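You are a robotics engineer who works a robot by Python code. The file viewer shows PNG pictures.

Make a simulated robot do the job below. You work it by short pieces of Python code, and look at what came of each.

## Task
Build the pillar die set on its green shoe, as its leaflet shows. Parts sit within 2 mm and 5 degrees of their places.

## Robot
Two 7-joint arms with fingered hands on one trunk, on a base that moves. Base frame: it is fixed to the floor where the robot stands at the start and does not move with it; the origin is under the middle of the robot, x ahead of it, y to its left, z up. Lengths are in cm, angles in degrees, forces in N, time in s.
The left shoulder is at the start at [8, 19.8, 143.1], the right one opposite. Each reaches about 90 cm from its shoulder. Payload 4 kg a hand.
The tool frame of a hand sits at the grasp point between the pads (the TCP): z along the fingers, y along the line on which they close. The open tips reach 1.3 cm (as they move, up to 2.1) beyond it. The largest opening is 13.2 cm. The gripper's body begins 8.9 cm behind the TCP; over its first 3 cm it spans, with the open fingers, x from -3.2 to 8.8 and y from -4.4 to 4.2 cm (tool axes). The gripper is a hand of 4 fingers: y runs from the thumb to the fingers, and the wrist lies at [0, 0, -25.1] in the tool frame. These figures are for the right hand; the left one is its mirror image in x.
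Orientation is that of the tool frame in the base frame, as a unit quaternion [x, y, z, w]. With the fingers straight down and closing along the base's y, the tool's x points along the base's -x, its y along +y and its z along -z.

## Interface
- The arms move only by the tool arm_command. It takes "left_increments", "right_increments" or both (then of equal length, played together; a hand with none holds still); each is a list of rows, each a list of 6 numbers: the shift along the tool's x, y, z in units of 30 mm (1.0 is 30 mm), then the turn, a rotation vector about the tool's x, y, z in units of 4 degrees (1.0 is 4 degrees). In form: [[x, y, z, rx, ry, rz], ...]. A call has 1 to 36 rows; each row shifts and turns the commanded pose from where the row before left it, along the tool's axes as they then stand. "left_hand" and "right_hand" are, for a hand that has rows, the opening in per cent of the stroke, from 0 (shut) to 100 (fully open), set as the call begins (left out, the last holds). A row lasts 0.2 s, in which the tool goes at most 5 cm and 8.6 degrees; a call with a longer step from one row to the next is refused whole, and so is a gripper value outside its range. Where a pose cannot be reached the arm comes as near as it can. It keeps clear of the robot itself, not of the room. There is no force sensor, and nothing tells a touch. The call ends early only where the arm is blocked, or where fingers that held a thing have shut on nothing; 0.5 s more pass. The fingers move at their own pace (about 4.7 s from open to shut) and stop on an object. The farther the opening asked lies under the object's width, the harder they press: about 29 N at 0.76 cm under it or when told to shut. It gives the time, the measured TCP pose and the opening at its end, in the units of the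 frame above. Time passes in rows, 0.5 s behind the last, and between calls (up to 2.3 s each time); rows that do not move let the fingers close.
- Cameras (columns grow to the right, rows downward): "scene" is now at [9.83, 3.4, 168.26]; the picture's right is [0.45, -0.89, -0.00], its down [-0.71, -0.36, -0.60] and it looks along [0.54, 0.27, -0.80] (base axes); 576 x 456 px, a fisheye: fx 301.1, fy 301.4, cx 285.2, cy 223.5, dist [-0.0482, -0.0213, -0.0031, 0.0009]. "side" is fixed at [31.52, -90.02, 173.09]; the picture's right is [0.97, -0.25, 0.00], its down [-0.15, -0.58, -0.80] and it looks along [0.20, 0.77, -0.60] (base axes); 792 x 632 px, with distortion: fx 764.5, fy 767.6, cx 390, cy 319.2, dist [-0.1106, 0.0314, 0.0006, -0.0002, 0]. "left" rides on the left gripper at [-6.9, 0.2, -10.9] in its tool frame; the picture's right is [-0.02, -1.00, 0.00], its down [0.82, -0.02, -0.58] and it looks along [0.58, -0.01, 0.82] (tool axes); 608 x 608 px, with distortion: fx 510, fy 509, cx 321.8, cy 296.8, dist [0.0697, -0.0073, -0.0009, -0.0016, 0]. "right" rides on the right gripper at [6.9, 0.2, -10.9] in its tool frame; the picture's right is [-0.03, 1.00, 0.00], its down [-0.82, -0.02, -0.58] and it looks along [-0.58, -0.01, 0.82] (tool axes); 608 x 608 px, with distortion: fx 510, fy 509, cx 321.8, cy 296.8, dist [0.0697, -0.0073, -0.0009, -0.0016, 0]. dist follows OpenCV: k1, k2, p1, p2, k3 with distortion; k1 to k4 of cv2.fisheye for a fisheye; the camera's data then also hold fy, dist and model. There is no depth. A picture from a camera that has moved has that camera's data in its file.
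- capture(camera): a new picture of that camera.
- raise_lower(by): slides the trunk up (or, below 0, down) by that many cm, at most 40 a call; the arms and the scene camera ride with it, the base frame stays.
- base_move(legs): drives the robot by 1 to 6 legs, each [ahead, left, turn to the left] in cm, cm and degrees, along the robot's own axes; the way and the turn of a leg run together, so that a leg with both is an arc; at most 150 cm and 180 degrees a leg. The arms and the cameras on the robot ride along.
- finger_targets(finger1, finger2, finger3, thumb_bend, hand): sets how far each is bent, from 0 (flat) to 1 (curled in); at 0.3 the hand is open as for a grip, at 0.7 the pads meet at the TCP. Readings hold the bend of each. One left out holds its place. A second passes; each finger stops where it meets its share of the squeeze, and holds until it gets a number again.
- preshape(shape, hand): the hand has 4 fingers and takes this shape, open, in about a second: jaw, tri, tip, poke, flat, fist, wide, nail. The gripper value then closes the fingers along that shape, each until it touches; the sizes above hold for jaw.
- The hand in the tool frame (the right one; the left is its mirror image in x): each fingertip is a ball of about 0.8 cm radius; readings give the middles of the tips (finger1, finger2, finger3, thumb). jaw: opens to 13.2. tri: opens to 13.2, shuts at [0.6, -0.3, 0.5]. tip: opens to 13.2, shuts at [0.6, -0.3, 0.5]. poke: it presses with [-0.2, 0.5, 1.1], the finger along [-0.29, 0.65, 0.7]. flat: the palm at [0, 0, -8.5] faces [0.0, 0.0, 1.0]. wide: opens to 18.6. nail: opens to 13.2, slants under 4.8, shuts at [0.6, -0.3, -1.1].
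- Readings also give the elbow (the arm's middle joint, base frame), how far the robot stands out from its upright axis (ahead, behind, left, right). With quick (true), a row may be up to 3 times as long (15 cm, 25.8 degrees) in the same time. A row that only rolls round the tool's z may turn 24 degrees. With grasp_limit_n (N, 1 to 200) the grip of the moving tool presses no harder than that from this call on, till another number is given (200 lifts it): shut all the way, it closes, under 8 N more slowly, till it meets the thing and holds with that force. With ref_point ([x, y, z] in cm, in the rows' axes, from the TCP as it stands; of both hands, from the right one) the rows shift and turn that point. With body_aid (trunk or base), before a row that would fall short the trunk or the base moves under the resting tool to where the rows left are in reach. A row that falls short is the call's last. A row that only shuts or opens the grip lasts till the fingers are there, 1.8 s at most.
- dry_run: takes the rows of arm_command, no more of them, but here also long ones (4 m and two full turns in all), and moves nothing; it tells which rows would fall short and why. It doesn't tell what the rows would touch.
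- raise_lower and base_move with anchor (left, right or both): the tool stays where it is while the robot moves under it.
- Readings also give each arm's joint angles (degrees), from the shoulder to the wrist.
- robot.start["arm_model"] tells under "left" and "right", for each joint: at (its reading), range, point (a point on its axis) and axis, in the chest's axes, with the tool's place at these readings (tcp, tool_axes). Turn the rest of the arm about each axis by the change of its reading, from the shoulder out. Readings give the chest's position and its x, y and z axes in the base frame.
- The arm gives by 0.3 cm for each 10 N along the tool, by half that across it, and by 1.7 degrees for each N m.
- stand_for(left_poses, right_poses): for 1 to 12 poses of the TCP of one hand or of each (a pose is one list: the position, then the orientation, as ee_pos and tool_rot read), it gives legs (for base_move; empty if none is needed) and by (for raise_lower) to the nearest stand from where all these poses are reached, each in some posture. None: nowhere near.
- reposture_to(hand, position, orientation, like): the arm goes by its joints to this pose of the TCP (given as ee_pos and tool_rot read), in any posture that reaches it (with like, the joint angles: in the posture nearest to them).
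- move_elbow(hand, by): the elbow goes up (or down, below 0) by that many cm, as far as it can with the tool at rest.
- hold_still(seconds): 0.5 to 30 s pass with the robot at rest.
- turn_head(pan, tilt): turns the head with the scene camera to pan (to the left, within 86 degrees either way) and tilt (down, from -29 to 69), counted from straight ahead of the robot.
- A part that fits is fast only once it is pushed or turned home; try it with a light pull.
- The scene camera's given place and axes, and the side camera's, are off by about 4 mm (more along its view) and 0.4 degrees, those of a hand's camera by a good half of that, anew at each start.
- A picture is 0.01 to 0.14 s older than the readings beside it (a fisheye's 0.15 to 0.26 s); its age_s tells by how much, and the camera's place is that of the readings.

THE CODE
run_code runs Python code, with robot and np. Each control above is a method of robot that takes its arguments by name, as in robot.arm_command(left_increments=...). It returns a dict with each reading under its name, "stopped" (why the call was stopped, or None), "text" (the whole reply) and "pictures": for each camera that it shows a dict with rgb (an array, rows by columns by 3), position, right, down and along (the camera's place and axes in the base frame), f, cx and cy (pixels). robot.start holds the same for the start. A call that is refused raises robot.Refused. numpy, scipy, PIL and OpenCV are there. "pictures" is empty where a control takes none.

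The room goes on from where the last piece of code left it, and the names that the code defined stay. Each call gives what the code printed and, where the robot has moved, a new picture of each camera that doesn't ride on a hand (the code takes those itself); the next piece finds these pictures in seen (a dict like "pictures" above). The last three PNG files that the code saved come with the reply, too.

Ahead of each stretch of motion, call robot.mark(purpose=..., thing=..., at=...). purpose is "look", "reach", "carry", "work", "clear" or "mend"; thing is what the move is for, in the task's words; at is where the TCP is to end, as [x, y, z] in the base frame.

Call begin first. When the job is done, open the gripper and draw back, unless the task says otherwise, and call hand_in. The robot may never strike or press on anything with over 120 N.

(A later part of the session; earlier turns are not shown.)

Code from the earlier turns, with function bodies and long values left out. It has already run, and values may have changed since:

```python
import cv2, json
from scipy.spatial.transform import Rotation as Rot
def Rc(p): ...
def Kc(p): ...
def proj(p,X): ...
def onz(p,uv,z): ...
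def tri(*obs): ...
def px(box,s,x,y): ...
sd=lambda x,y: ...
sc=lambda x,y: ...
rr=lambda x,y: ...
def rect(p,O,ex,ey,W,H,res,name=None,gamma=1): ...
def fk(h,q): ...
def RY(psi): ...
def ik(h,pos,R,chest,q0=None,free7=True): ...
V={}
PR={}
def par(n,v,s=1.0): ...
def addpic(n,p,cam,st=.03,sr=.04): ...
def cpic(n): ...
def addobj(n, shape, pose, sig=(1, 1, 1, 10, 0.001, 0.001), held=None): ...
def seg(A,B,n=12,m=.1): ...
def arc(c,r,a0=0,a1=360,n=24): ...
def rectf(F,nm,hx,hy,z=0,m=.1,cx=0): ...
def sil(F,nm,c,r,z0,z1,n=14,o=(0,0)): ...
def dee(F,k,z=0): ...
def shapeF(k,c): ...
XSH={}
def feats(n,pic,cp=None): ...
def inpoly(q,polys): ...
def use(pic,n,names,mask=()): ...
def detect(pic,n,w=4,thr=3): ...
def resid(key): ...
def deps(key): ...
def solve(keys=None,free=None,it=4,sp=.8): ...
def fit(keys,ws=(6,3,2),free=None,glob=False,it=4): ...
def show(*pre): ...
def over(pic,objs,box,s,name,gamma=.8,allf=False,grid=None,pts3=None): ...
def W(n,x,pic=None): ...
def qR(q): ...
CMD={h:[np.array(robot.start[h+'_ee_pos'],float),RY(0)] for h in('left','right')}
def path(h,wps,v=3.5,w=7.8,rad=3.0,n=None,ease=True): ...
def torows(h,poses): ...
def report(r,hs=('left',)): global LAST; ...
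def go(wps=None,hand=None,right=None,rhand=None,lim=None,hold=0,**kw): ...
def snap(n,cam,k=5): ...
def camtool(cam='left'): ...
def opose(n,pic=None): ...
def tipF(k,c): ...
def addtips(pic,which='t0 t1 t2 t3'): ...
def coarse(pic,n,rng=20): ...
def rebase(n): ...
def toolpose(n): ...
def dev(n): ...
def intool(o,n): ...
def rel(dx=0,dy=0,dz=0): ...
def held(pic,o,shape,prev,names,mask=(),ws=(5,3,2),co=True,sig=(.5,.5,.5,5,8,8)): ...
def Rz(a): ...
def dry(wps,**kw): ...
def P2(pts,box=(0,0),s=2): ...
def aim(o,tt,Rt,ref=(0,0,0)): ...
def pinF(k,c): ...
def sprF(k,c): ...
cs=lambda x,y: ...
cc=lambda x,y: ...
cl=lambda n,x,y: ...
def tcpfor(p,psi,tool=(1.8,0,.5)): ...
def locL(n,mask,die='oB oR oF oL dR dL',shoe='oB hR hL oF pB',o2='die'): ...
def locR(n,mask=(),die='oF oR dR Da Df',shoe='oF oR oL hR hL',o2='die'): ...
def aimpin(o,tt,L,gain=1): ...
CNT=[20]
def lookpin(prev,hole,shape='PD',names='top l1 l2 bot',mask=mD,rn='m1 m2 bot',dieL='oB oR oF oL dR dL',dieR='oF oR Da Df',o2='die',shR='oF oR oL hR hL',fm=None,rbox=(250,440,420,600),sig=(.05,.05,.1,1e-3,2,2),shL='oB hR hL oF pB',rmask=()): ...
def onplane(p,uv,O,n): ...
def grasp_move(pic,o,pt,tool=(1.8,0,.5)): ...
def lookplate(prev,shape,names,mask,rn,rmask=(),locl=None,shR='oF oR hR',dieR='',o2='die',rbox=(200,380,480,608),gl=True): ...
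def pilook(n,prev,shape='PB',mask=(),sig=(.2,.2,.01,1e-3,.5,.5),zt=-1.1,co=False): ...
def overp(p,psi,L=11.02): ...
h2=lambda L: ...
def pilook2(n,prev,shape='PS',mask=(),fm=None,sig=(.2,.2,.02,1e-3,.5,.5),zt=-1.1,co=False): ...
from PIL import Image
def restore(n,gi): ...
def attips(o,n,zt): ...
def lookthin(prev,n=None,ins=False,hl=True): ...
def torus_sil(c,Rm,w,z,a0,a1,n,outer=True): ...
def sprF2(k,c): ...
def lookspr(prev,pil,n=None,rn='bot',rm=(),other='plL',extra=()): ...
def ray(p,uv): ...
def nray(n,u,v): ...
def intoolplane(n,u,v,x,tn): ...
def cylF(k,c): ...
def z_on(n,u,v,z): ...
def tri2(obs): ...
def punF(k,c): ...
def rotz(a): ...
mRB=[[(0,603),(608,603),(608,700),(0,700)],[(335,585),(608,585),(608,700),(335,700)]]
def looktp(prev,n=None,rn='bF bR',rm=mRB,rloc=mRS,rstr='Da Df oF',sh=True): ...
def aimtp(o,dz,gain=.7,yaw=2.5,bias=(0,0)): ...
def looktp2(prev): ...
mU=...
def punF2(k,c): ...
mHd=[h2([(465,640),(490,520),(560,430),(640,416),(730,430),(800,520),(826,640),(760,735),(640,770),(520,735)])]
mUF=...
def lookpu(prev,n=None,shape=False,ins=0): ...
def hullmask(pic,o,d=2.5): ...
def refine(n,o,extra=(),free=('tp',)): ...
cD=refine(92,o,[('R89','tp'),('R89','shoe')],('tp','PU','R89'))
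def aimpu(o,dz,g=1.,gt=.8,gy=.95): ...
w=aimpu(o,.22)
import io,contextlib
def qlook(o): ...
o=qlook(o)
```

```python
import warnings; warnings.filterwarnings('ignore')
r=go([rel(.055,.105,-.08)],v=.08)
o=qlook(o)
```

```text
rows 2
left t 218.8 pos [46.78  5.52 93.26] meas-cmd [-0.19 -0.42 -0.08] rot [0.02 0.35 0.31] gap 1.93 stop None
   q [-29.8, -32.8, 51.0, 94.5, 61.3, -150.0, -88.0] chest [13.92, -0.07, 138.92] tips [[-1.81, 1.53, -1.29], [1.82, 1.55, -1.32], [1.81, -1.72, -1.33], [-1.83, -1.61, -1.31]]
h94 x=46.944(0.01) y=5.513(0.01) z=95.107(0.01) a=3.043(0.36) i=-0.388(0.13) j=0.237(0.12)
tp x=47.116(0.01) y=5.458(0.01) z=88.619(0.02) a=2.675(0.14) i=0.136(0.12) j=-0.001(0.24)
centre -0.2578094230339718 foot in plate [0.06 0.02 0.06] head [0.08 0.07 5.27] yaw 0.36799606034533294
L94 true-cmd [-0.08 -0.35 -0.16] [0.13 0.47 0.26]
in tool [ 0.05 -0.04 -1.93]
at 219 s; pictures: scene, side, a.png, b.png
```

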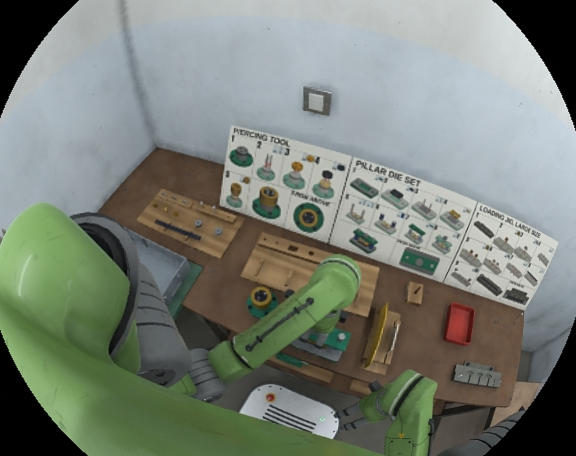

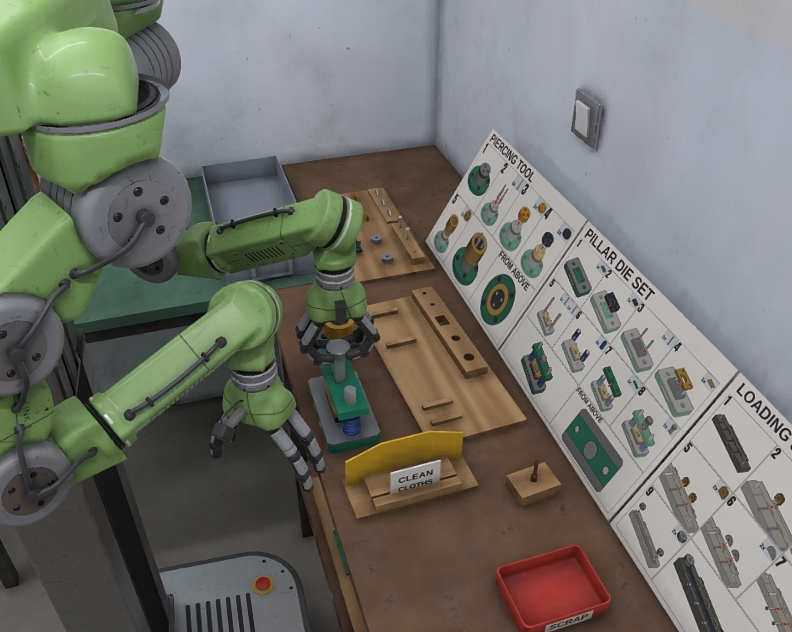

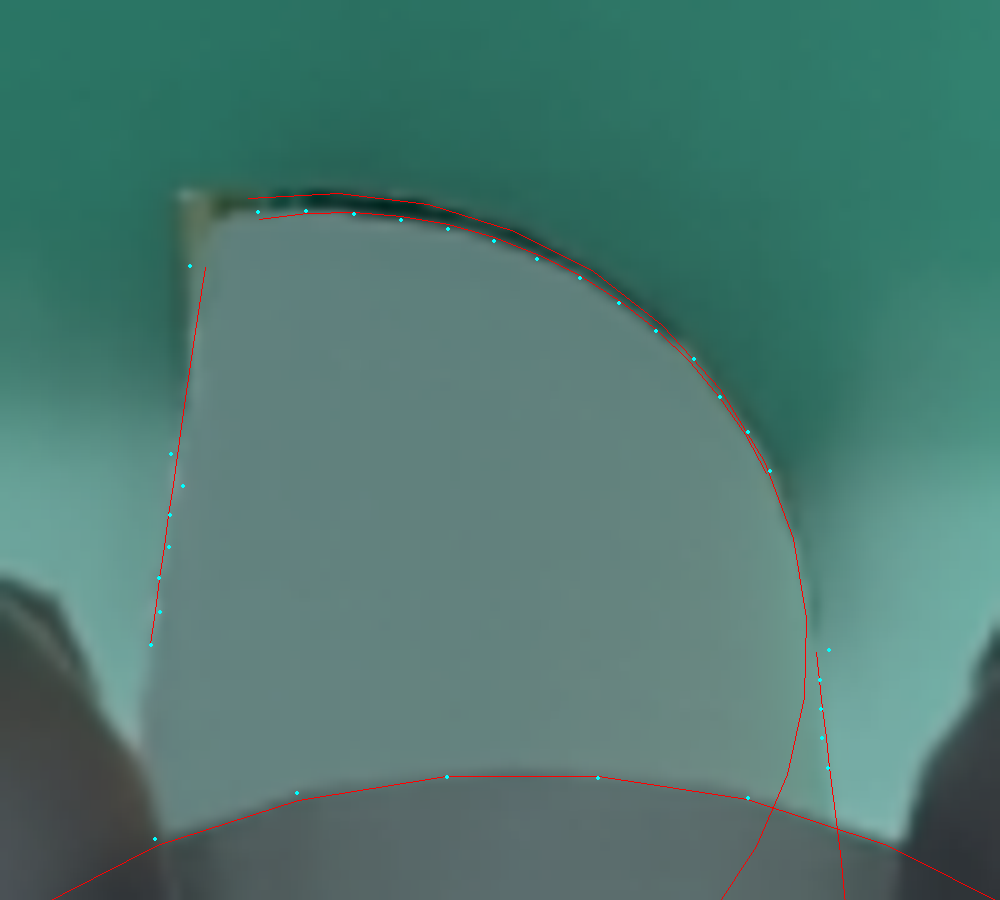

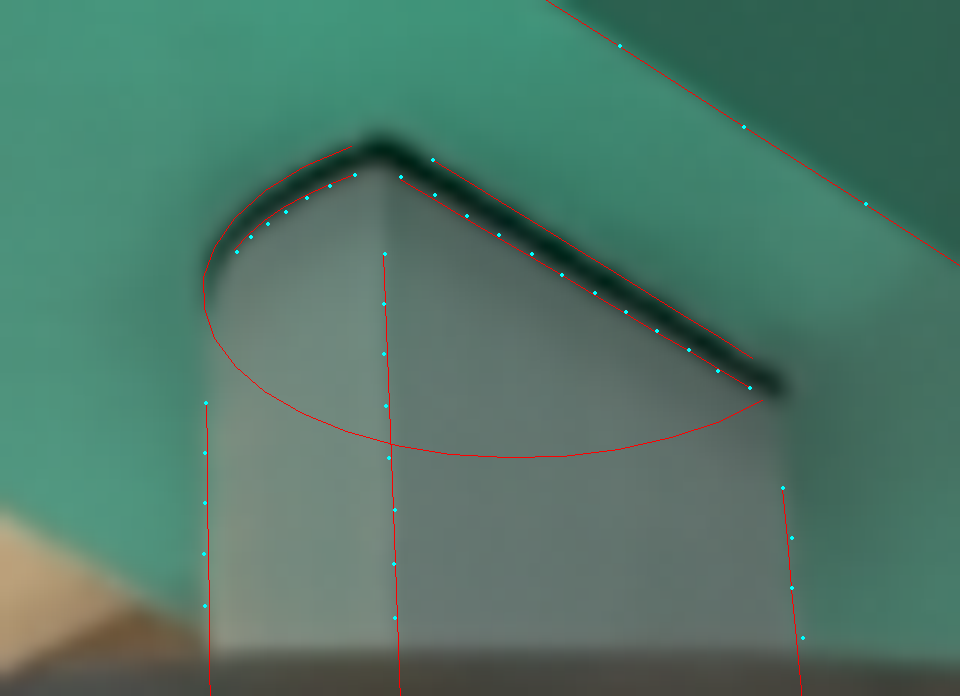

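```python
r=go([rel(-.03,-.01,-.04),rel(-.045,-.015,-.34)],v=.075,rad=0)
with contextlib.redirect_stdout(io.StringIO()) as b_: o=lookpu(o,ins=1)
print('\n'.join(b_.getvalue().splitlines()[-3:]))
```

```text
rows 7
left t 220.7 pos [46.95  5.54 92.93] meas-cmd [ 0.03 -0.39 -0.07] rot [0.02 0.35 0.31] gap 1.98 stop None
   q [-30.0, -32.5, 50.3, 94.7, 60.7, -149.2, -88.5] chest [13.92, -0.07, 138.92] tips [[-1.81, 1.53, -1.29], [1.82, 1.55, -1.32], [1.81, -1.72, -1.33], [-1.83, -1.61, -1.31]]
h95 x=46.908(0.01) y=5.467(0.02) z=94.846(0.03) a=2.776(0.75) i=0.001(0.40) j=0.477(0.23)
L95 true-cmd [-0.08 -0.4  -0.11] [0.07 0.44 0.26]
foot in plate [-0.01  0.02 -0.2 ] head [0.04 0.03 5.01] yaw 0.10072457461542506 in tool [ 0.04 -0.04 -1.96]
at 221 s; pictures: scene, side, a.png, b.png
```

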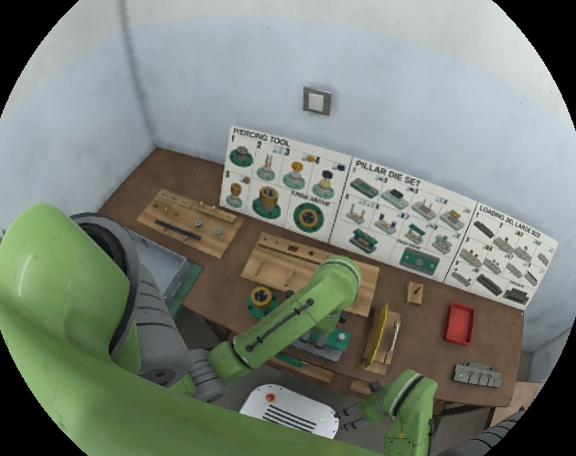

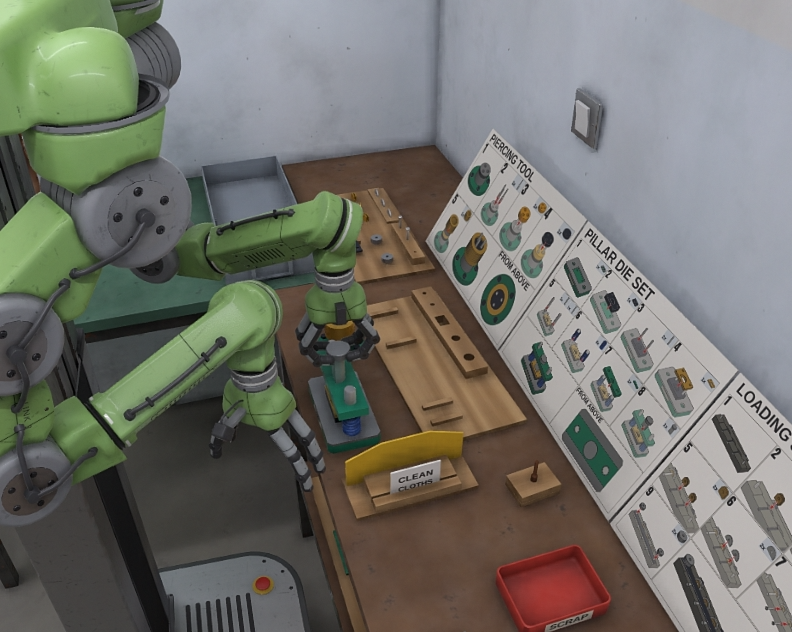

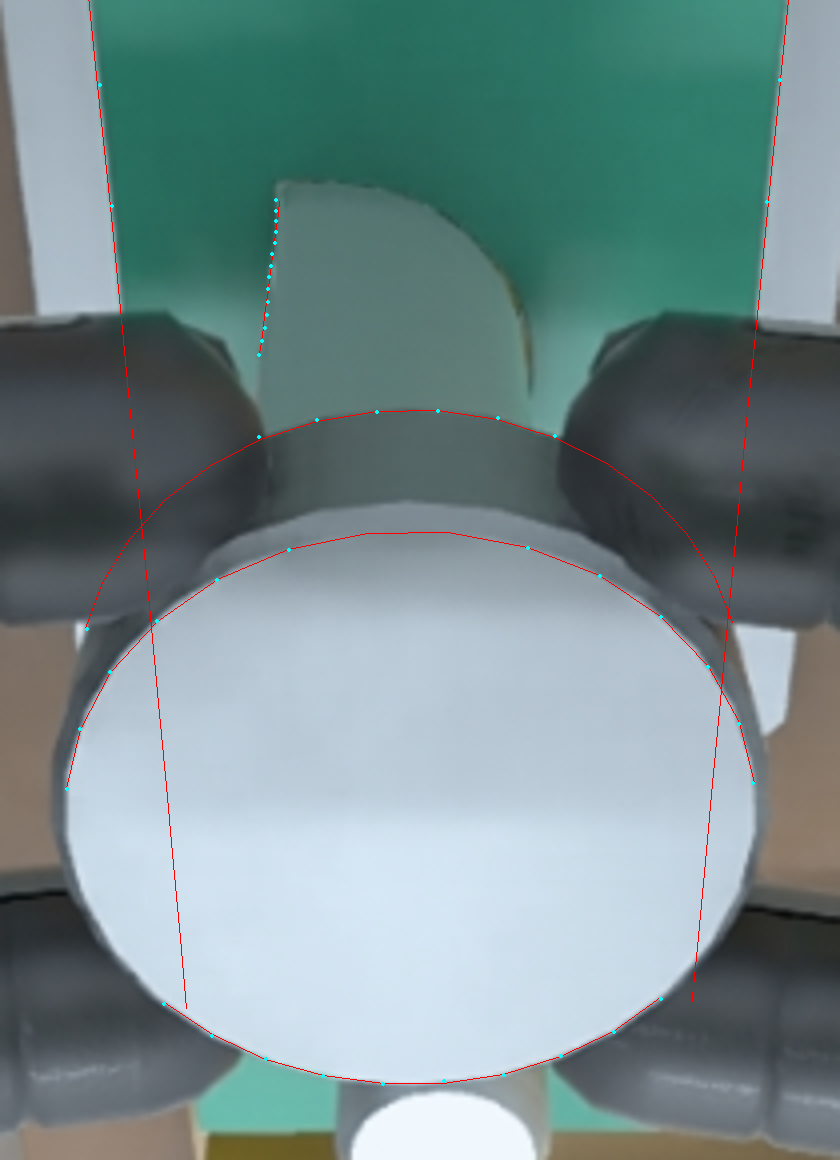

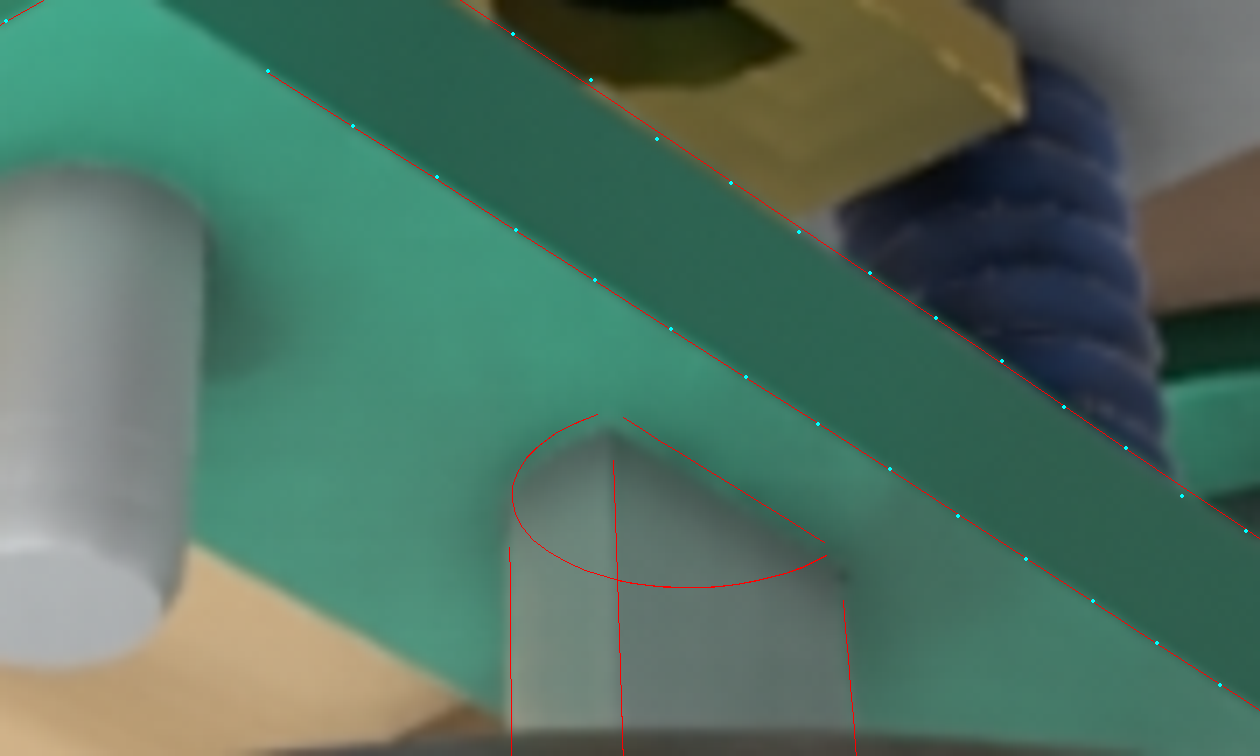

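```python
show('ST'); show('str'); print('stripper D centre in plate frame',opose('tp')[1].T@(W('str',[V['ST.Dx'],0,0])-opose('tp')[0]),'flat',(opose('tp')[1].T@(W('str',[V['ST.Df'],0,0])-opose('tp')[0]))[0])
r=go([rel(-.02,-.01,-.8),rel(-.03,-.02,-4.5)],v=.45)
with contextlib.redirect_stdout(io.StringIO()) as b_: 
    CNT[0]+=1; n=CNT[0]; snap(f'L{n}','left'); snap(f'R{n}','right'); l=f'L{n}'
    use(l,'tp','oF oB oR',mUF+mHd+[[(280,400),(360,400),(360,608),(280,608)]]); use(l,'plL','top'); use(l,'plR','top'); fit([(l,k) for k in('tp','plL','plR')],(6,3,2),[l]); dev(l)
    held(l,f'h{n}','PU',o,'tn tf hb',mU,co=False,ws=(4,2),sig=(.1,.1,.1,1,1,1)); o=f'h{n}'
print('\n'.join(b_.getvalue().splitlines()[-7:])); print('head above plate',V[o+'.z']-1.22-V['tp.z'])
over(l,[o,'tp','plL','plR'],(0,0,608,608),2,'a.png'); over(f'R{n}',['shoe'],(240,460,480,608),5,'b.png')
```

```text
ST hx=2.201(0.00) hy=3.813(0.01) h=0.756(0.04) rd=0.435(0.00) Dr=1.588(0.01) Dx=-0.812(0.02) Df=-1.301(0.01)
str x=47.131(0.01) y=5.406(0.01) z=83.903(0.01) a=2.119(0.13) i=-0.134(0.23) j=0.240(0.43)
stripper D centre in plate frame [-0.8  -0.06 -4.71] flat -1.2885726185815367
rows 12
left t 223.6 pos [46.75  5.55 88.38] meas-cmd [-0.14 -0.36 -0.12] rot [0.02 0.35 0.31] gap 1.99 stop None
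   q [-30.1, -28.4, 39.5, 95.7, 51.5, -137.3, -97.5] chest [13.93, -0.07, 138.92] tips [[-1.81, 1.53, -1.29], [1.82, 1.55, -1.32], [1.81, -1.72, -1.33], [-1.83, -1.61, -1.31]]
('L96', 'tp') 17 med 0.49 out 0
('L96', 'plL') 9 med 0.08 out 0
('L96', 'plR') 20 med 0.13 out 0
L96 true-cmd [-0.12 -0.4  -0.1 ] [0.11 0.39 0.18]
('L96', 'h96') 29 med 0.17 out 0
h96 x=46.841(0.01) y=5.442(0.02) z=90.359(0.03) a=2.697(1.00) i=0.059(0.39) j=0.294(0.41)
in tool [ 0.04 -0.04 -1.96]
head above plate 0.5203569002865436
at 224 s; pictures: scene, side, a.png, b.png
```

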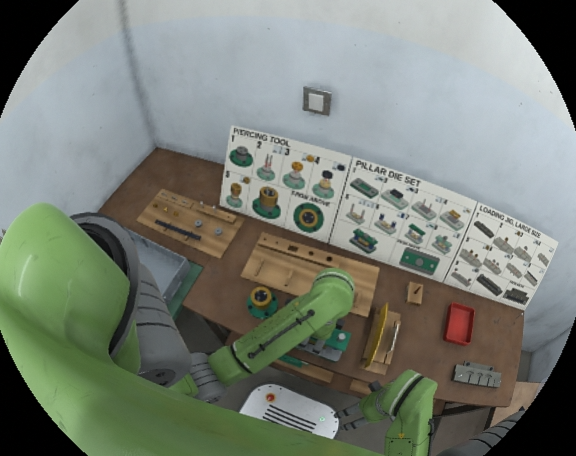

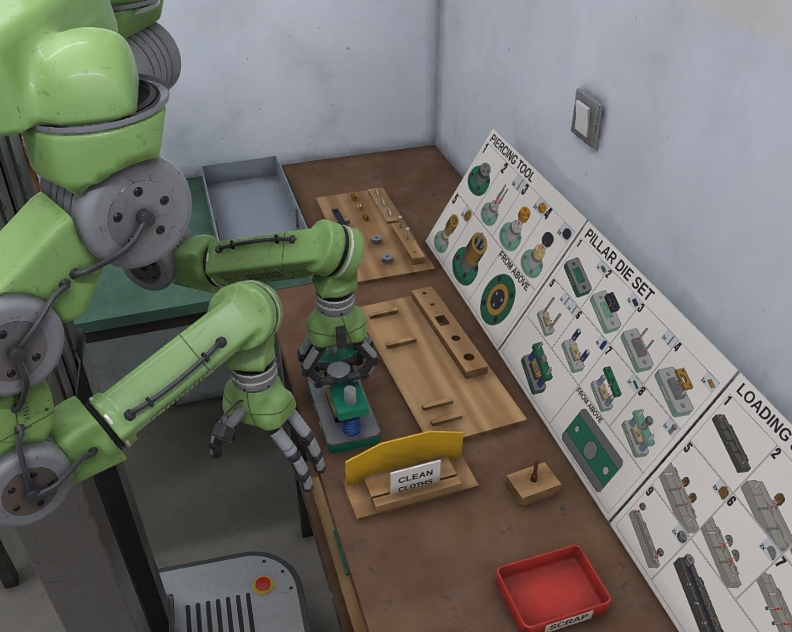

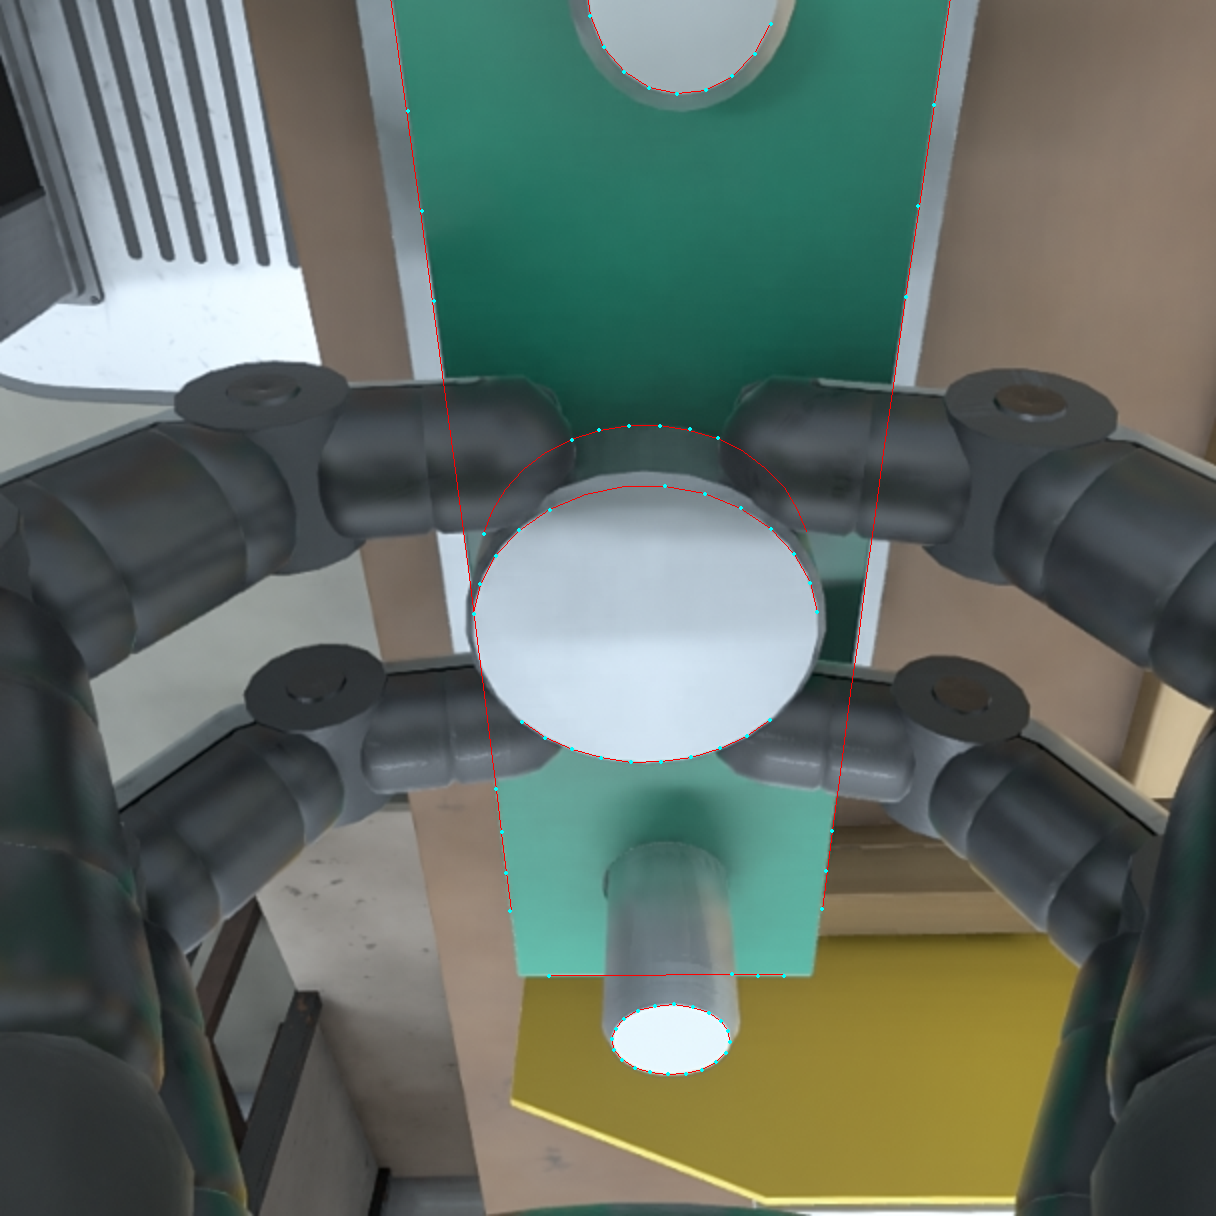

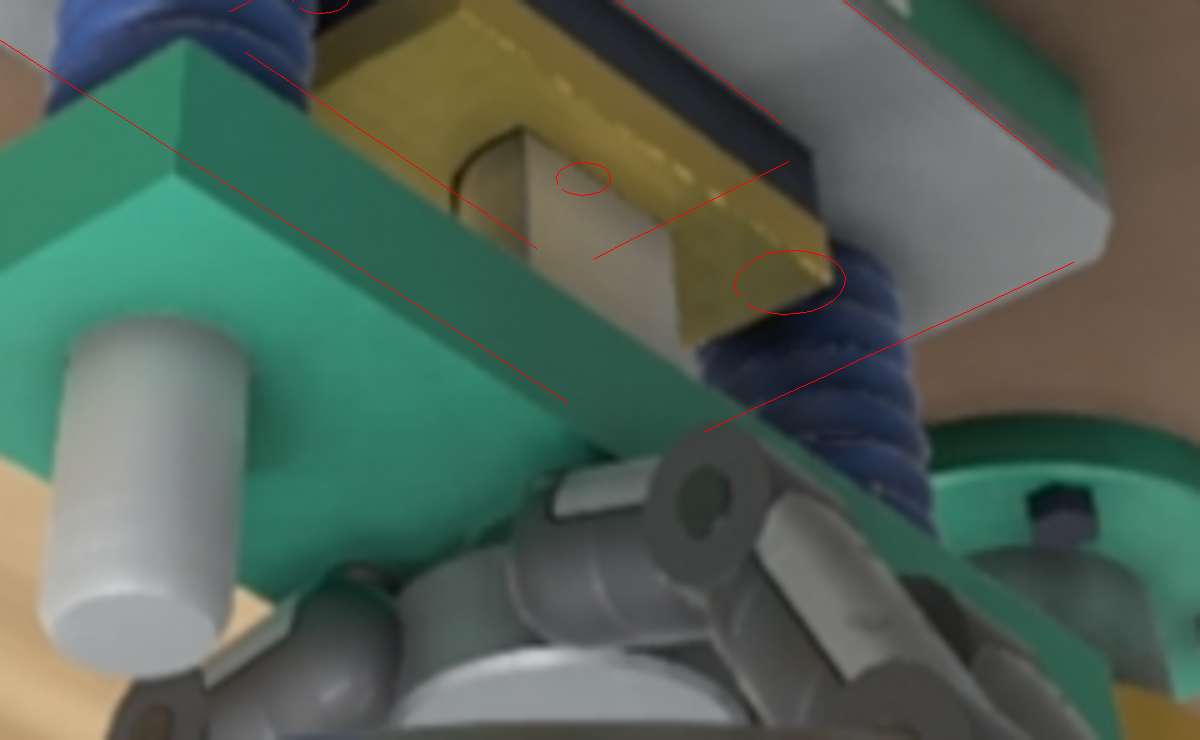

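```python
robot.mark(purpose='clear',thing='punch',at=list(rel(0,0,.25)[0]))
r=go([rel(0,0,.25)],hand=30,v=.09,hold=1)
def finalL(o):
    CNT[0]+=1; n=CNT[0]; snap(f'L{n}','left'); snap(f'R{n}','right'); l=f'L{n}'
    use(l,'tp','oF oB oR',mUF+mHd+[[(280,400),(380,400),(380,608),(280,608)]]); use(l,'plL','top'); use(l,'plR','top'); fit([(l,k) for k in('tp','plL','plR')],(6,3,2),[l]); dev(l)
    addobj('pu','PU',[46.86,5.45,89.85,2.7,0,0],sig=(.1,.1,.5,1e-3,1,1)); use(l,'pu','tn tf hb h1 h2'); coarse(l,'pu'); solve([(l,'pu')],['pu']); fit([(l,'pu')],(4,2),['pu']); show('pu')
    print('head above plate',V['pu.z']-1.22-V['tp.z'])
    over(l,['pu','tp','plL','plR'],(0,0,608,608),2,'a.png'); over(f'R{n}',[],(240,460,480,608),5,'b.png')
finalL(o)
```

```text
rows 4
left t 225.7 pos [46.7   5.57 88.71] meas-cmd [-0.19 -0.34 -0.04] rot [0.02 0.35 0.31] gap 4.1 stop None
   q [-29.9, -28.6, 40.0, 95.7, 52.0, -138.0, -97.2] chest [13.9, -0.07, 138.92] tips [[-1.85, 2.74, -1.13], [1.81, 2.75, -1.16], [1.79, -2.8, -1.14], [-1.92, -2.77, -1.06]]
L97 cam in tool [ -6.93   0.05 -10.91] [-0.0226 -0.9997 -0.0018  0.8155 -0.0174 -0.5785  0.5784 -0.0145  0.8156]
R97 cam in tool [  6.94   0.16 -11.02] [-0.0271  0.9996  0.0011 -0.815  -0.0215 -0.579  -0.5788 -0.0166  0.8153]
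('L97', 'tp') 15 med 0.63 out 0
('L97', 'plL') 9 med 0.05 out 0
('L97', 'plR') 20 med 0.12 out 0
L97 true-cmd [-0.1  -0.32 -0.1 ] [0.05 0.32 0.26]
shift L97 pu [ 1 -1]
('L97', 'pu') 52 med 0.13 out 1
pu x=46.868(0.00) y=5.470(0.01) z=89.859(0.02) a=2.700(0.00) i=0.291(0.29) j=-0.224(0.34)
head above plate 0.020420718853472408
at 226 s; pictures: scene, side, a.png, b.png
```

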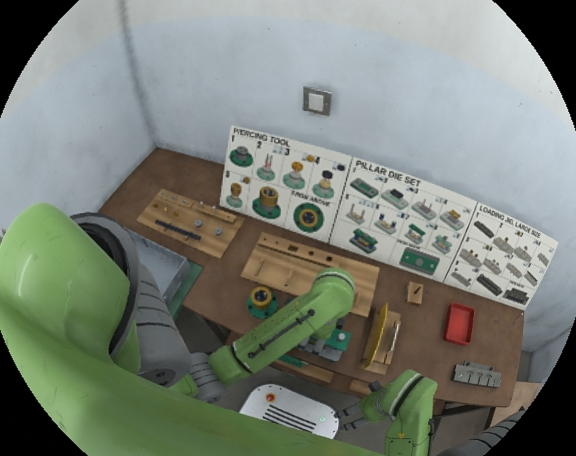

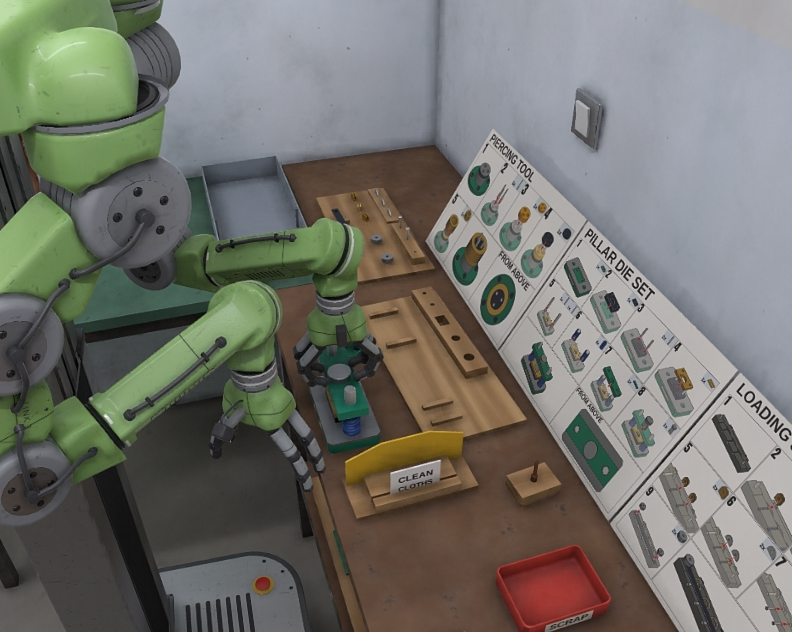

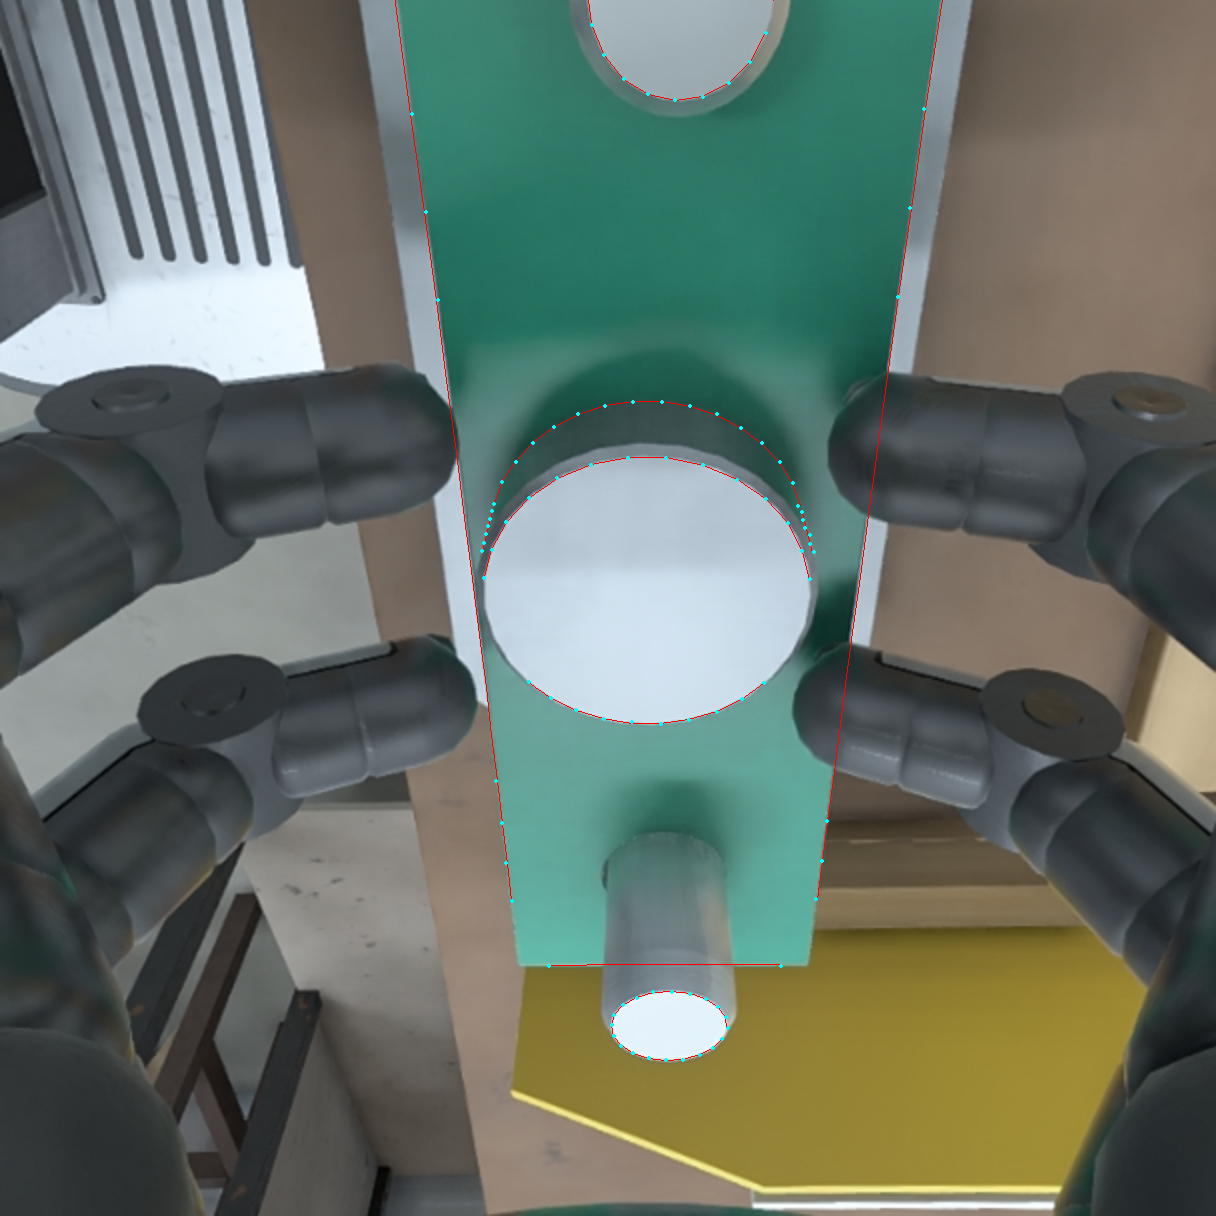

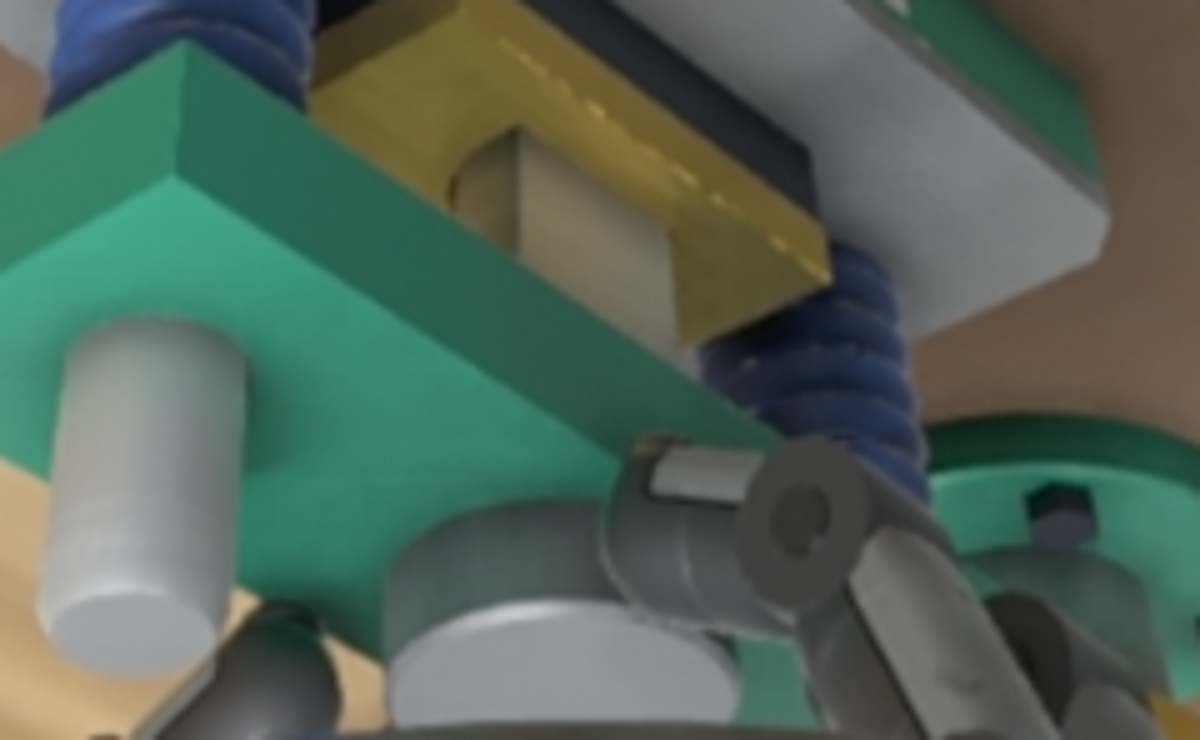

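```python
end=np.array([46,28,99.]); wp=[rel(0,0,7),(end,-270)]
ok=dry(wp,v=3,rad=2); print(ok)
if ok:
    robot.mark(purpose='clear',thing='pillar die set',at=list(end))
    r=go(wp,hand=100,v=3,rad=2,hold=4)
    S98=snap('S98','side',8); C98=snap('C98','scene',8); snap('R98','right'); CNT[0]=98
    over('R98',[],(180,350,490,608),4,'a.png')
    Image.fromarray(cv2.resize(C98['rgb'][145:290,320:490],None,fx=7,fy=7,interpolation=cv2.INTER_CUBIC)).save('b.png')
    Image.fromarray(cv2.resize(S98['rgb'][220:520,290:720],None,fx=3.2,fy=3.2,interpolation=cv2.INTER_CUBIC)).save('c.png')
```

```text
left hand would fall short: row 10, 11, 12 (row 10: the arm would meet the robot's body; short by 2.4 cm and 0.0 degrees; no clear posture reaches the last pose from here; it does with the base 7.1 cm ahead and 7.1 to the left; it does with the tool turned by [15.0, 0.0, 0.0] degrees about the base axes; with body_aid the robot looks for a place from which the rows are in reach)
left fingertips at the last pose, as now bent (base frame): [[43.1, 29.4, 100.1], [43.1, 25.8, 100.1], [48.7, 25.8, 100.1], [48.7, 29.5, 100.1]]
False
at 226 s; pictures: scene, side
```

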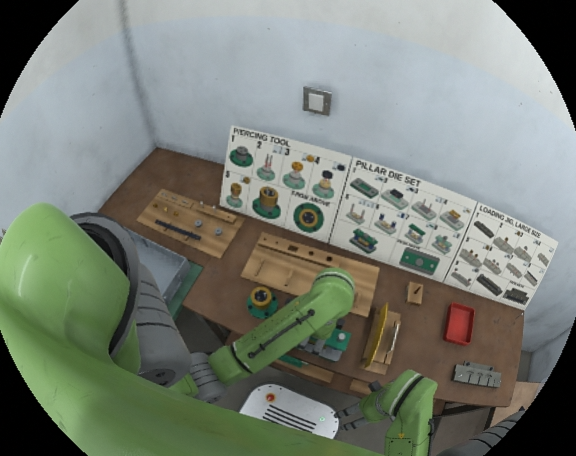

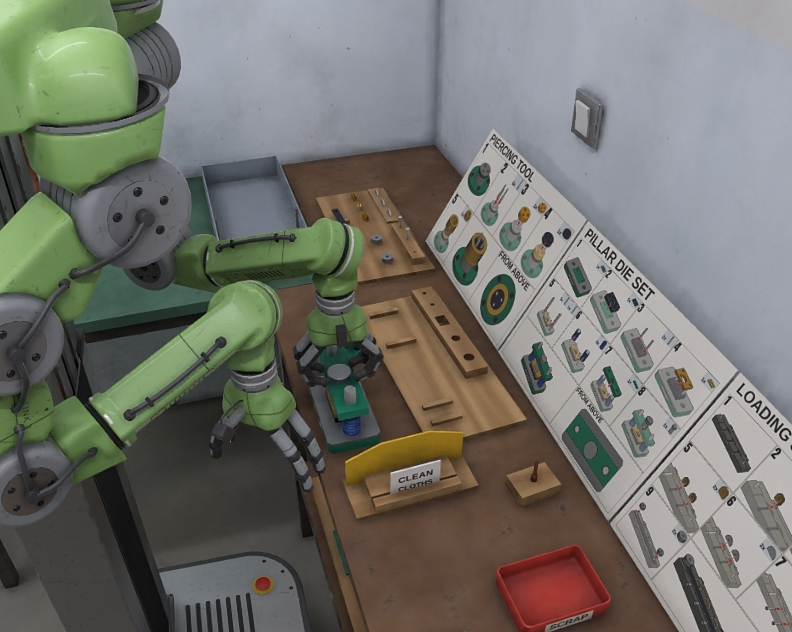

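```python
Rtl=Rot.from_euler('y',-15,degrees=True).as_matrix()@RY(-270)
for end,Re in(([46,27,99.],Rtl),([50,28,97.],Rtl),([52,28,96.],RY(-270))):
    end=np.array(end); wp=[rel(0,0,6.5),(end,Re)]
    ok=dry(wp,v=3,rad=2); print(end,ok)
    if ok: break
if ok:
    robot.mark(purpose='clear',thing='pillar die set',at=list(end))
    r=go(wp,hand=100,v=2.6,rad=2,hold=1)
    S98=snap('S98','side',8); C98=snap('C98','scene',8); snap('R98','right'); CNT[0]=98
    over('R98',[],(180,350,490,608),4,'a.png')
    Image.fromarray(cv2.resize(C98['rgb'][145:290,320:490],None,fx=7,fy=7,interpolation=cv2.INTER_CUBIC)).save('b.png')
    Image.fromarray(cv2.resize(S98['rgb'][220:520,290:720],None,fx=3.2,fy=3.2,interpolation=cv2.INTER_CUBIC)).save('c.png')
    r_='R98'; locR(r_,[[(240,415),(308,415),(308,560),(240,560)],[(378,503),(425,503),(440,608),(378,608)]],'','oF oR oL','str')
    addobj('tpF','TP',[V['tp.'+k] for k in 'xyzaij'],sig=(.1,.1,.1,.5,.5,.5)); use(r_,'tpF','bR oR oF bF',[mRB[0]]); fit([(r_,'tpF')],(3,2),['tpF']); show('tpF'); show('shoe')
```

```text
left hand would fall short: row 9 (row 9: the arm would meet the robot's body; short by 1.6 cm and 1.0 degrees; another posture of the arm reaches the last pose; with body_aid the robot looks for a place from which the rows are in reach)
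left fingertips at the last pose, as now bent (base frame): [[42.9, 28.3, 99.4], [42.9, 24.7, 99.3], [48.3, 24.7, 100.8], [48.3, 28.4, 100.8]]
[46. 27. 99.] False
[50. 28. 97.] True
rows 14
left t 228.8 pos [50.03 27.57 96.96] meas-cmd [ 0.03 -0.43 -0.04] rot [ 0.1   0.13 -0.15] gap 13.21 stop None
   q [19.8, -34.5, 38.5, 118.0, 57.6, -138.0, -145.2] chest [13.81, -0.0, 138.49] tips [[-1.84, 7.35, 0.52], [1.8, 7.34, 0.44], [1.76, -7.42, 0.51], [-1.78, -7.35, 0.55]]
R98 cam in tool [  7.05   0.16 -10.98] [-0.0271  0.9996  0.0014 -0.8151 -0.0213 -0.5789 -0.5786 -0.0168  0.8154]
('R98', 'shoe') 28 med 0.09 out 0
('R98', 'tpF') 51 med 0.17 out 0
tpF x=47.130(0.06) y=5.477(0.06) z=88.595(0.06) a=2.707(0.29) i=0.190(0.27) j=-0.121(0.36)
shoe x=47.146(0.04) y=5.447(0.04) z=81.970(0.04) a=2.424(0.10) i=0.000(0.00) j=0.000(0.00)
at 229 s; pictures: scene, side, a.png, b.png, c.png
```

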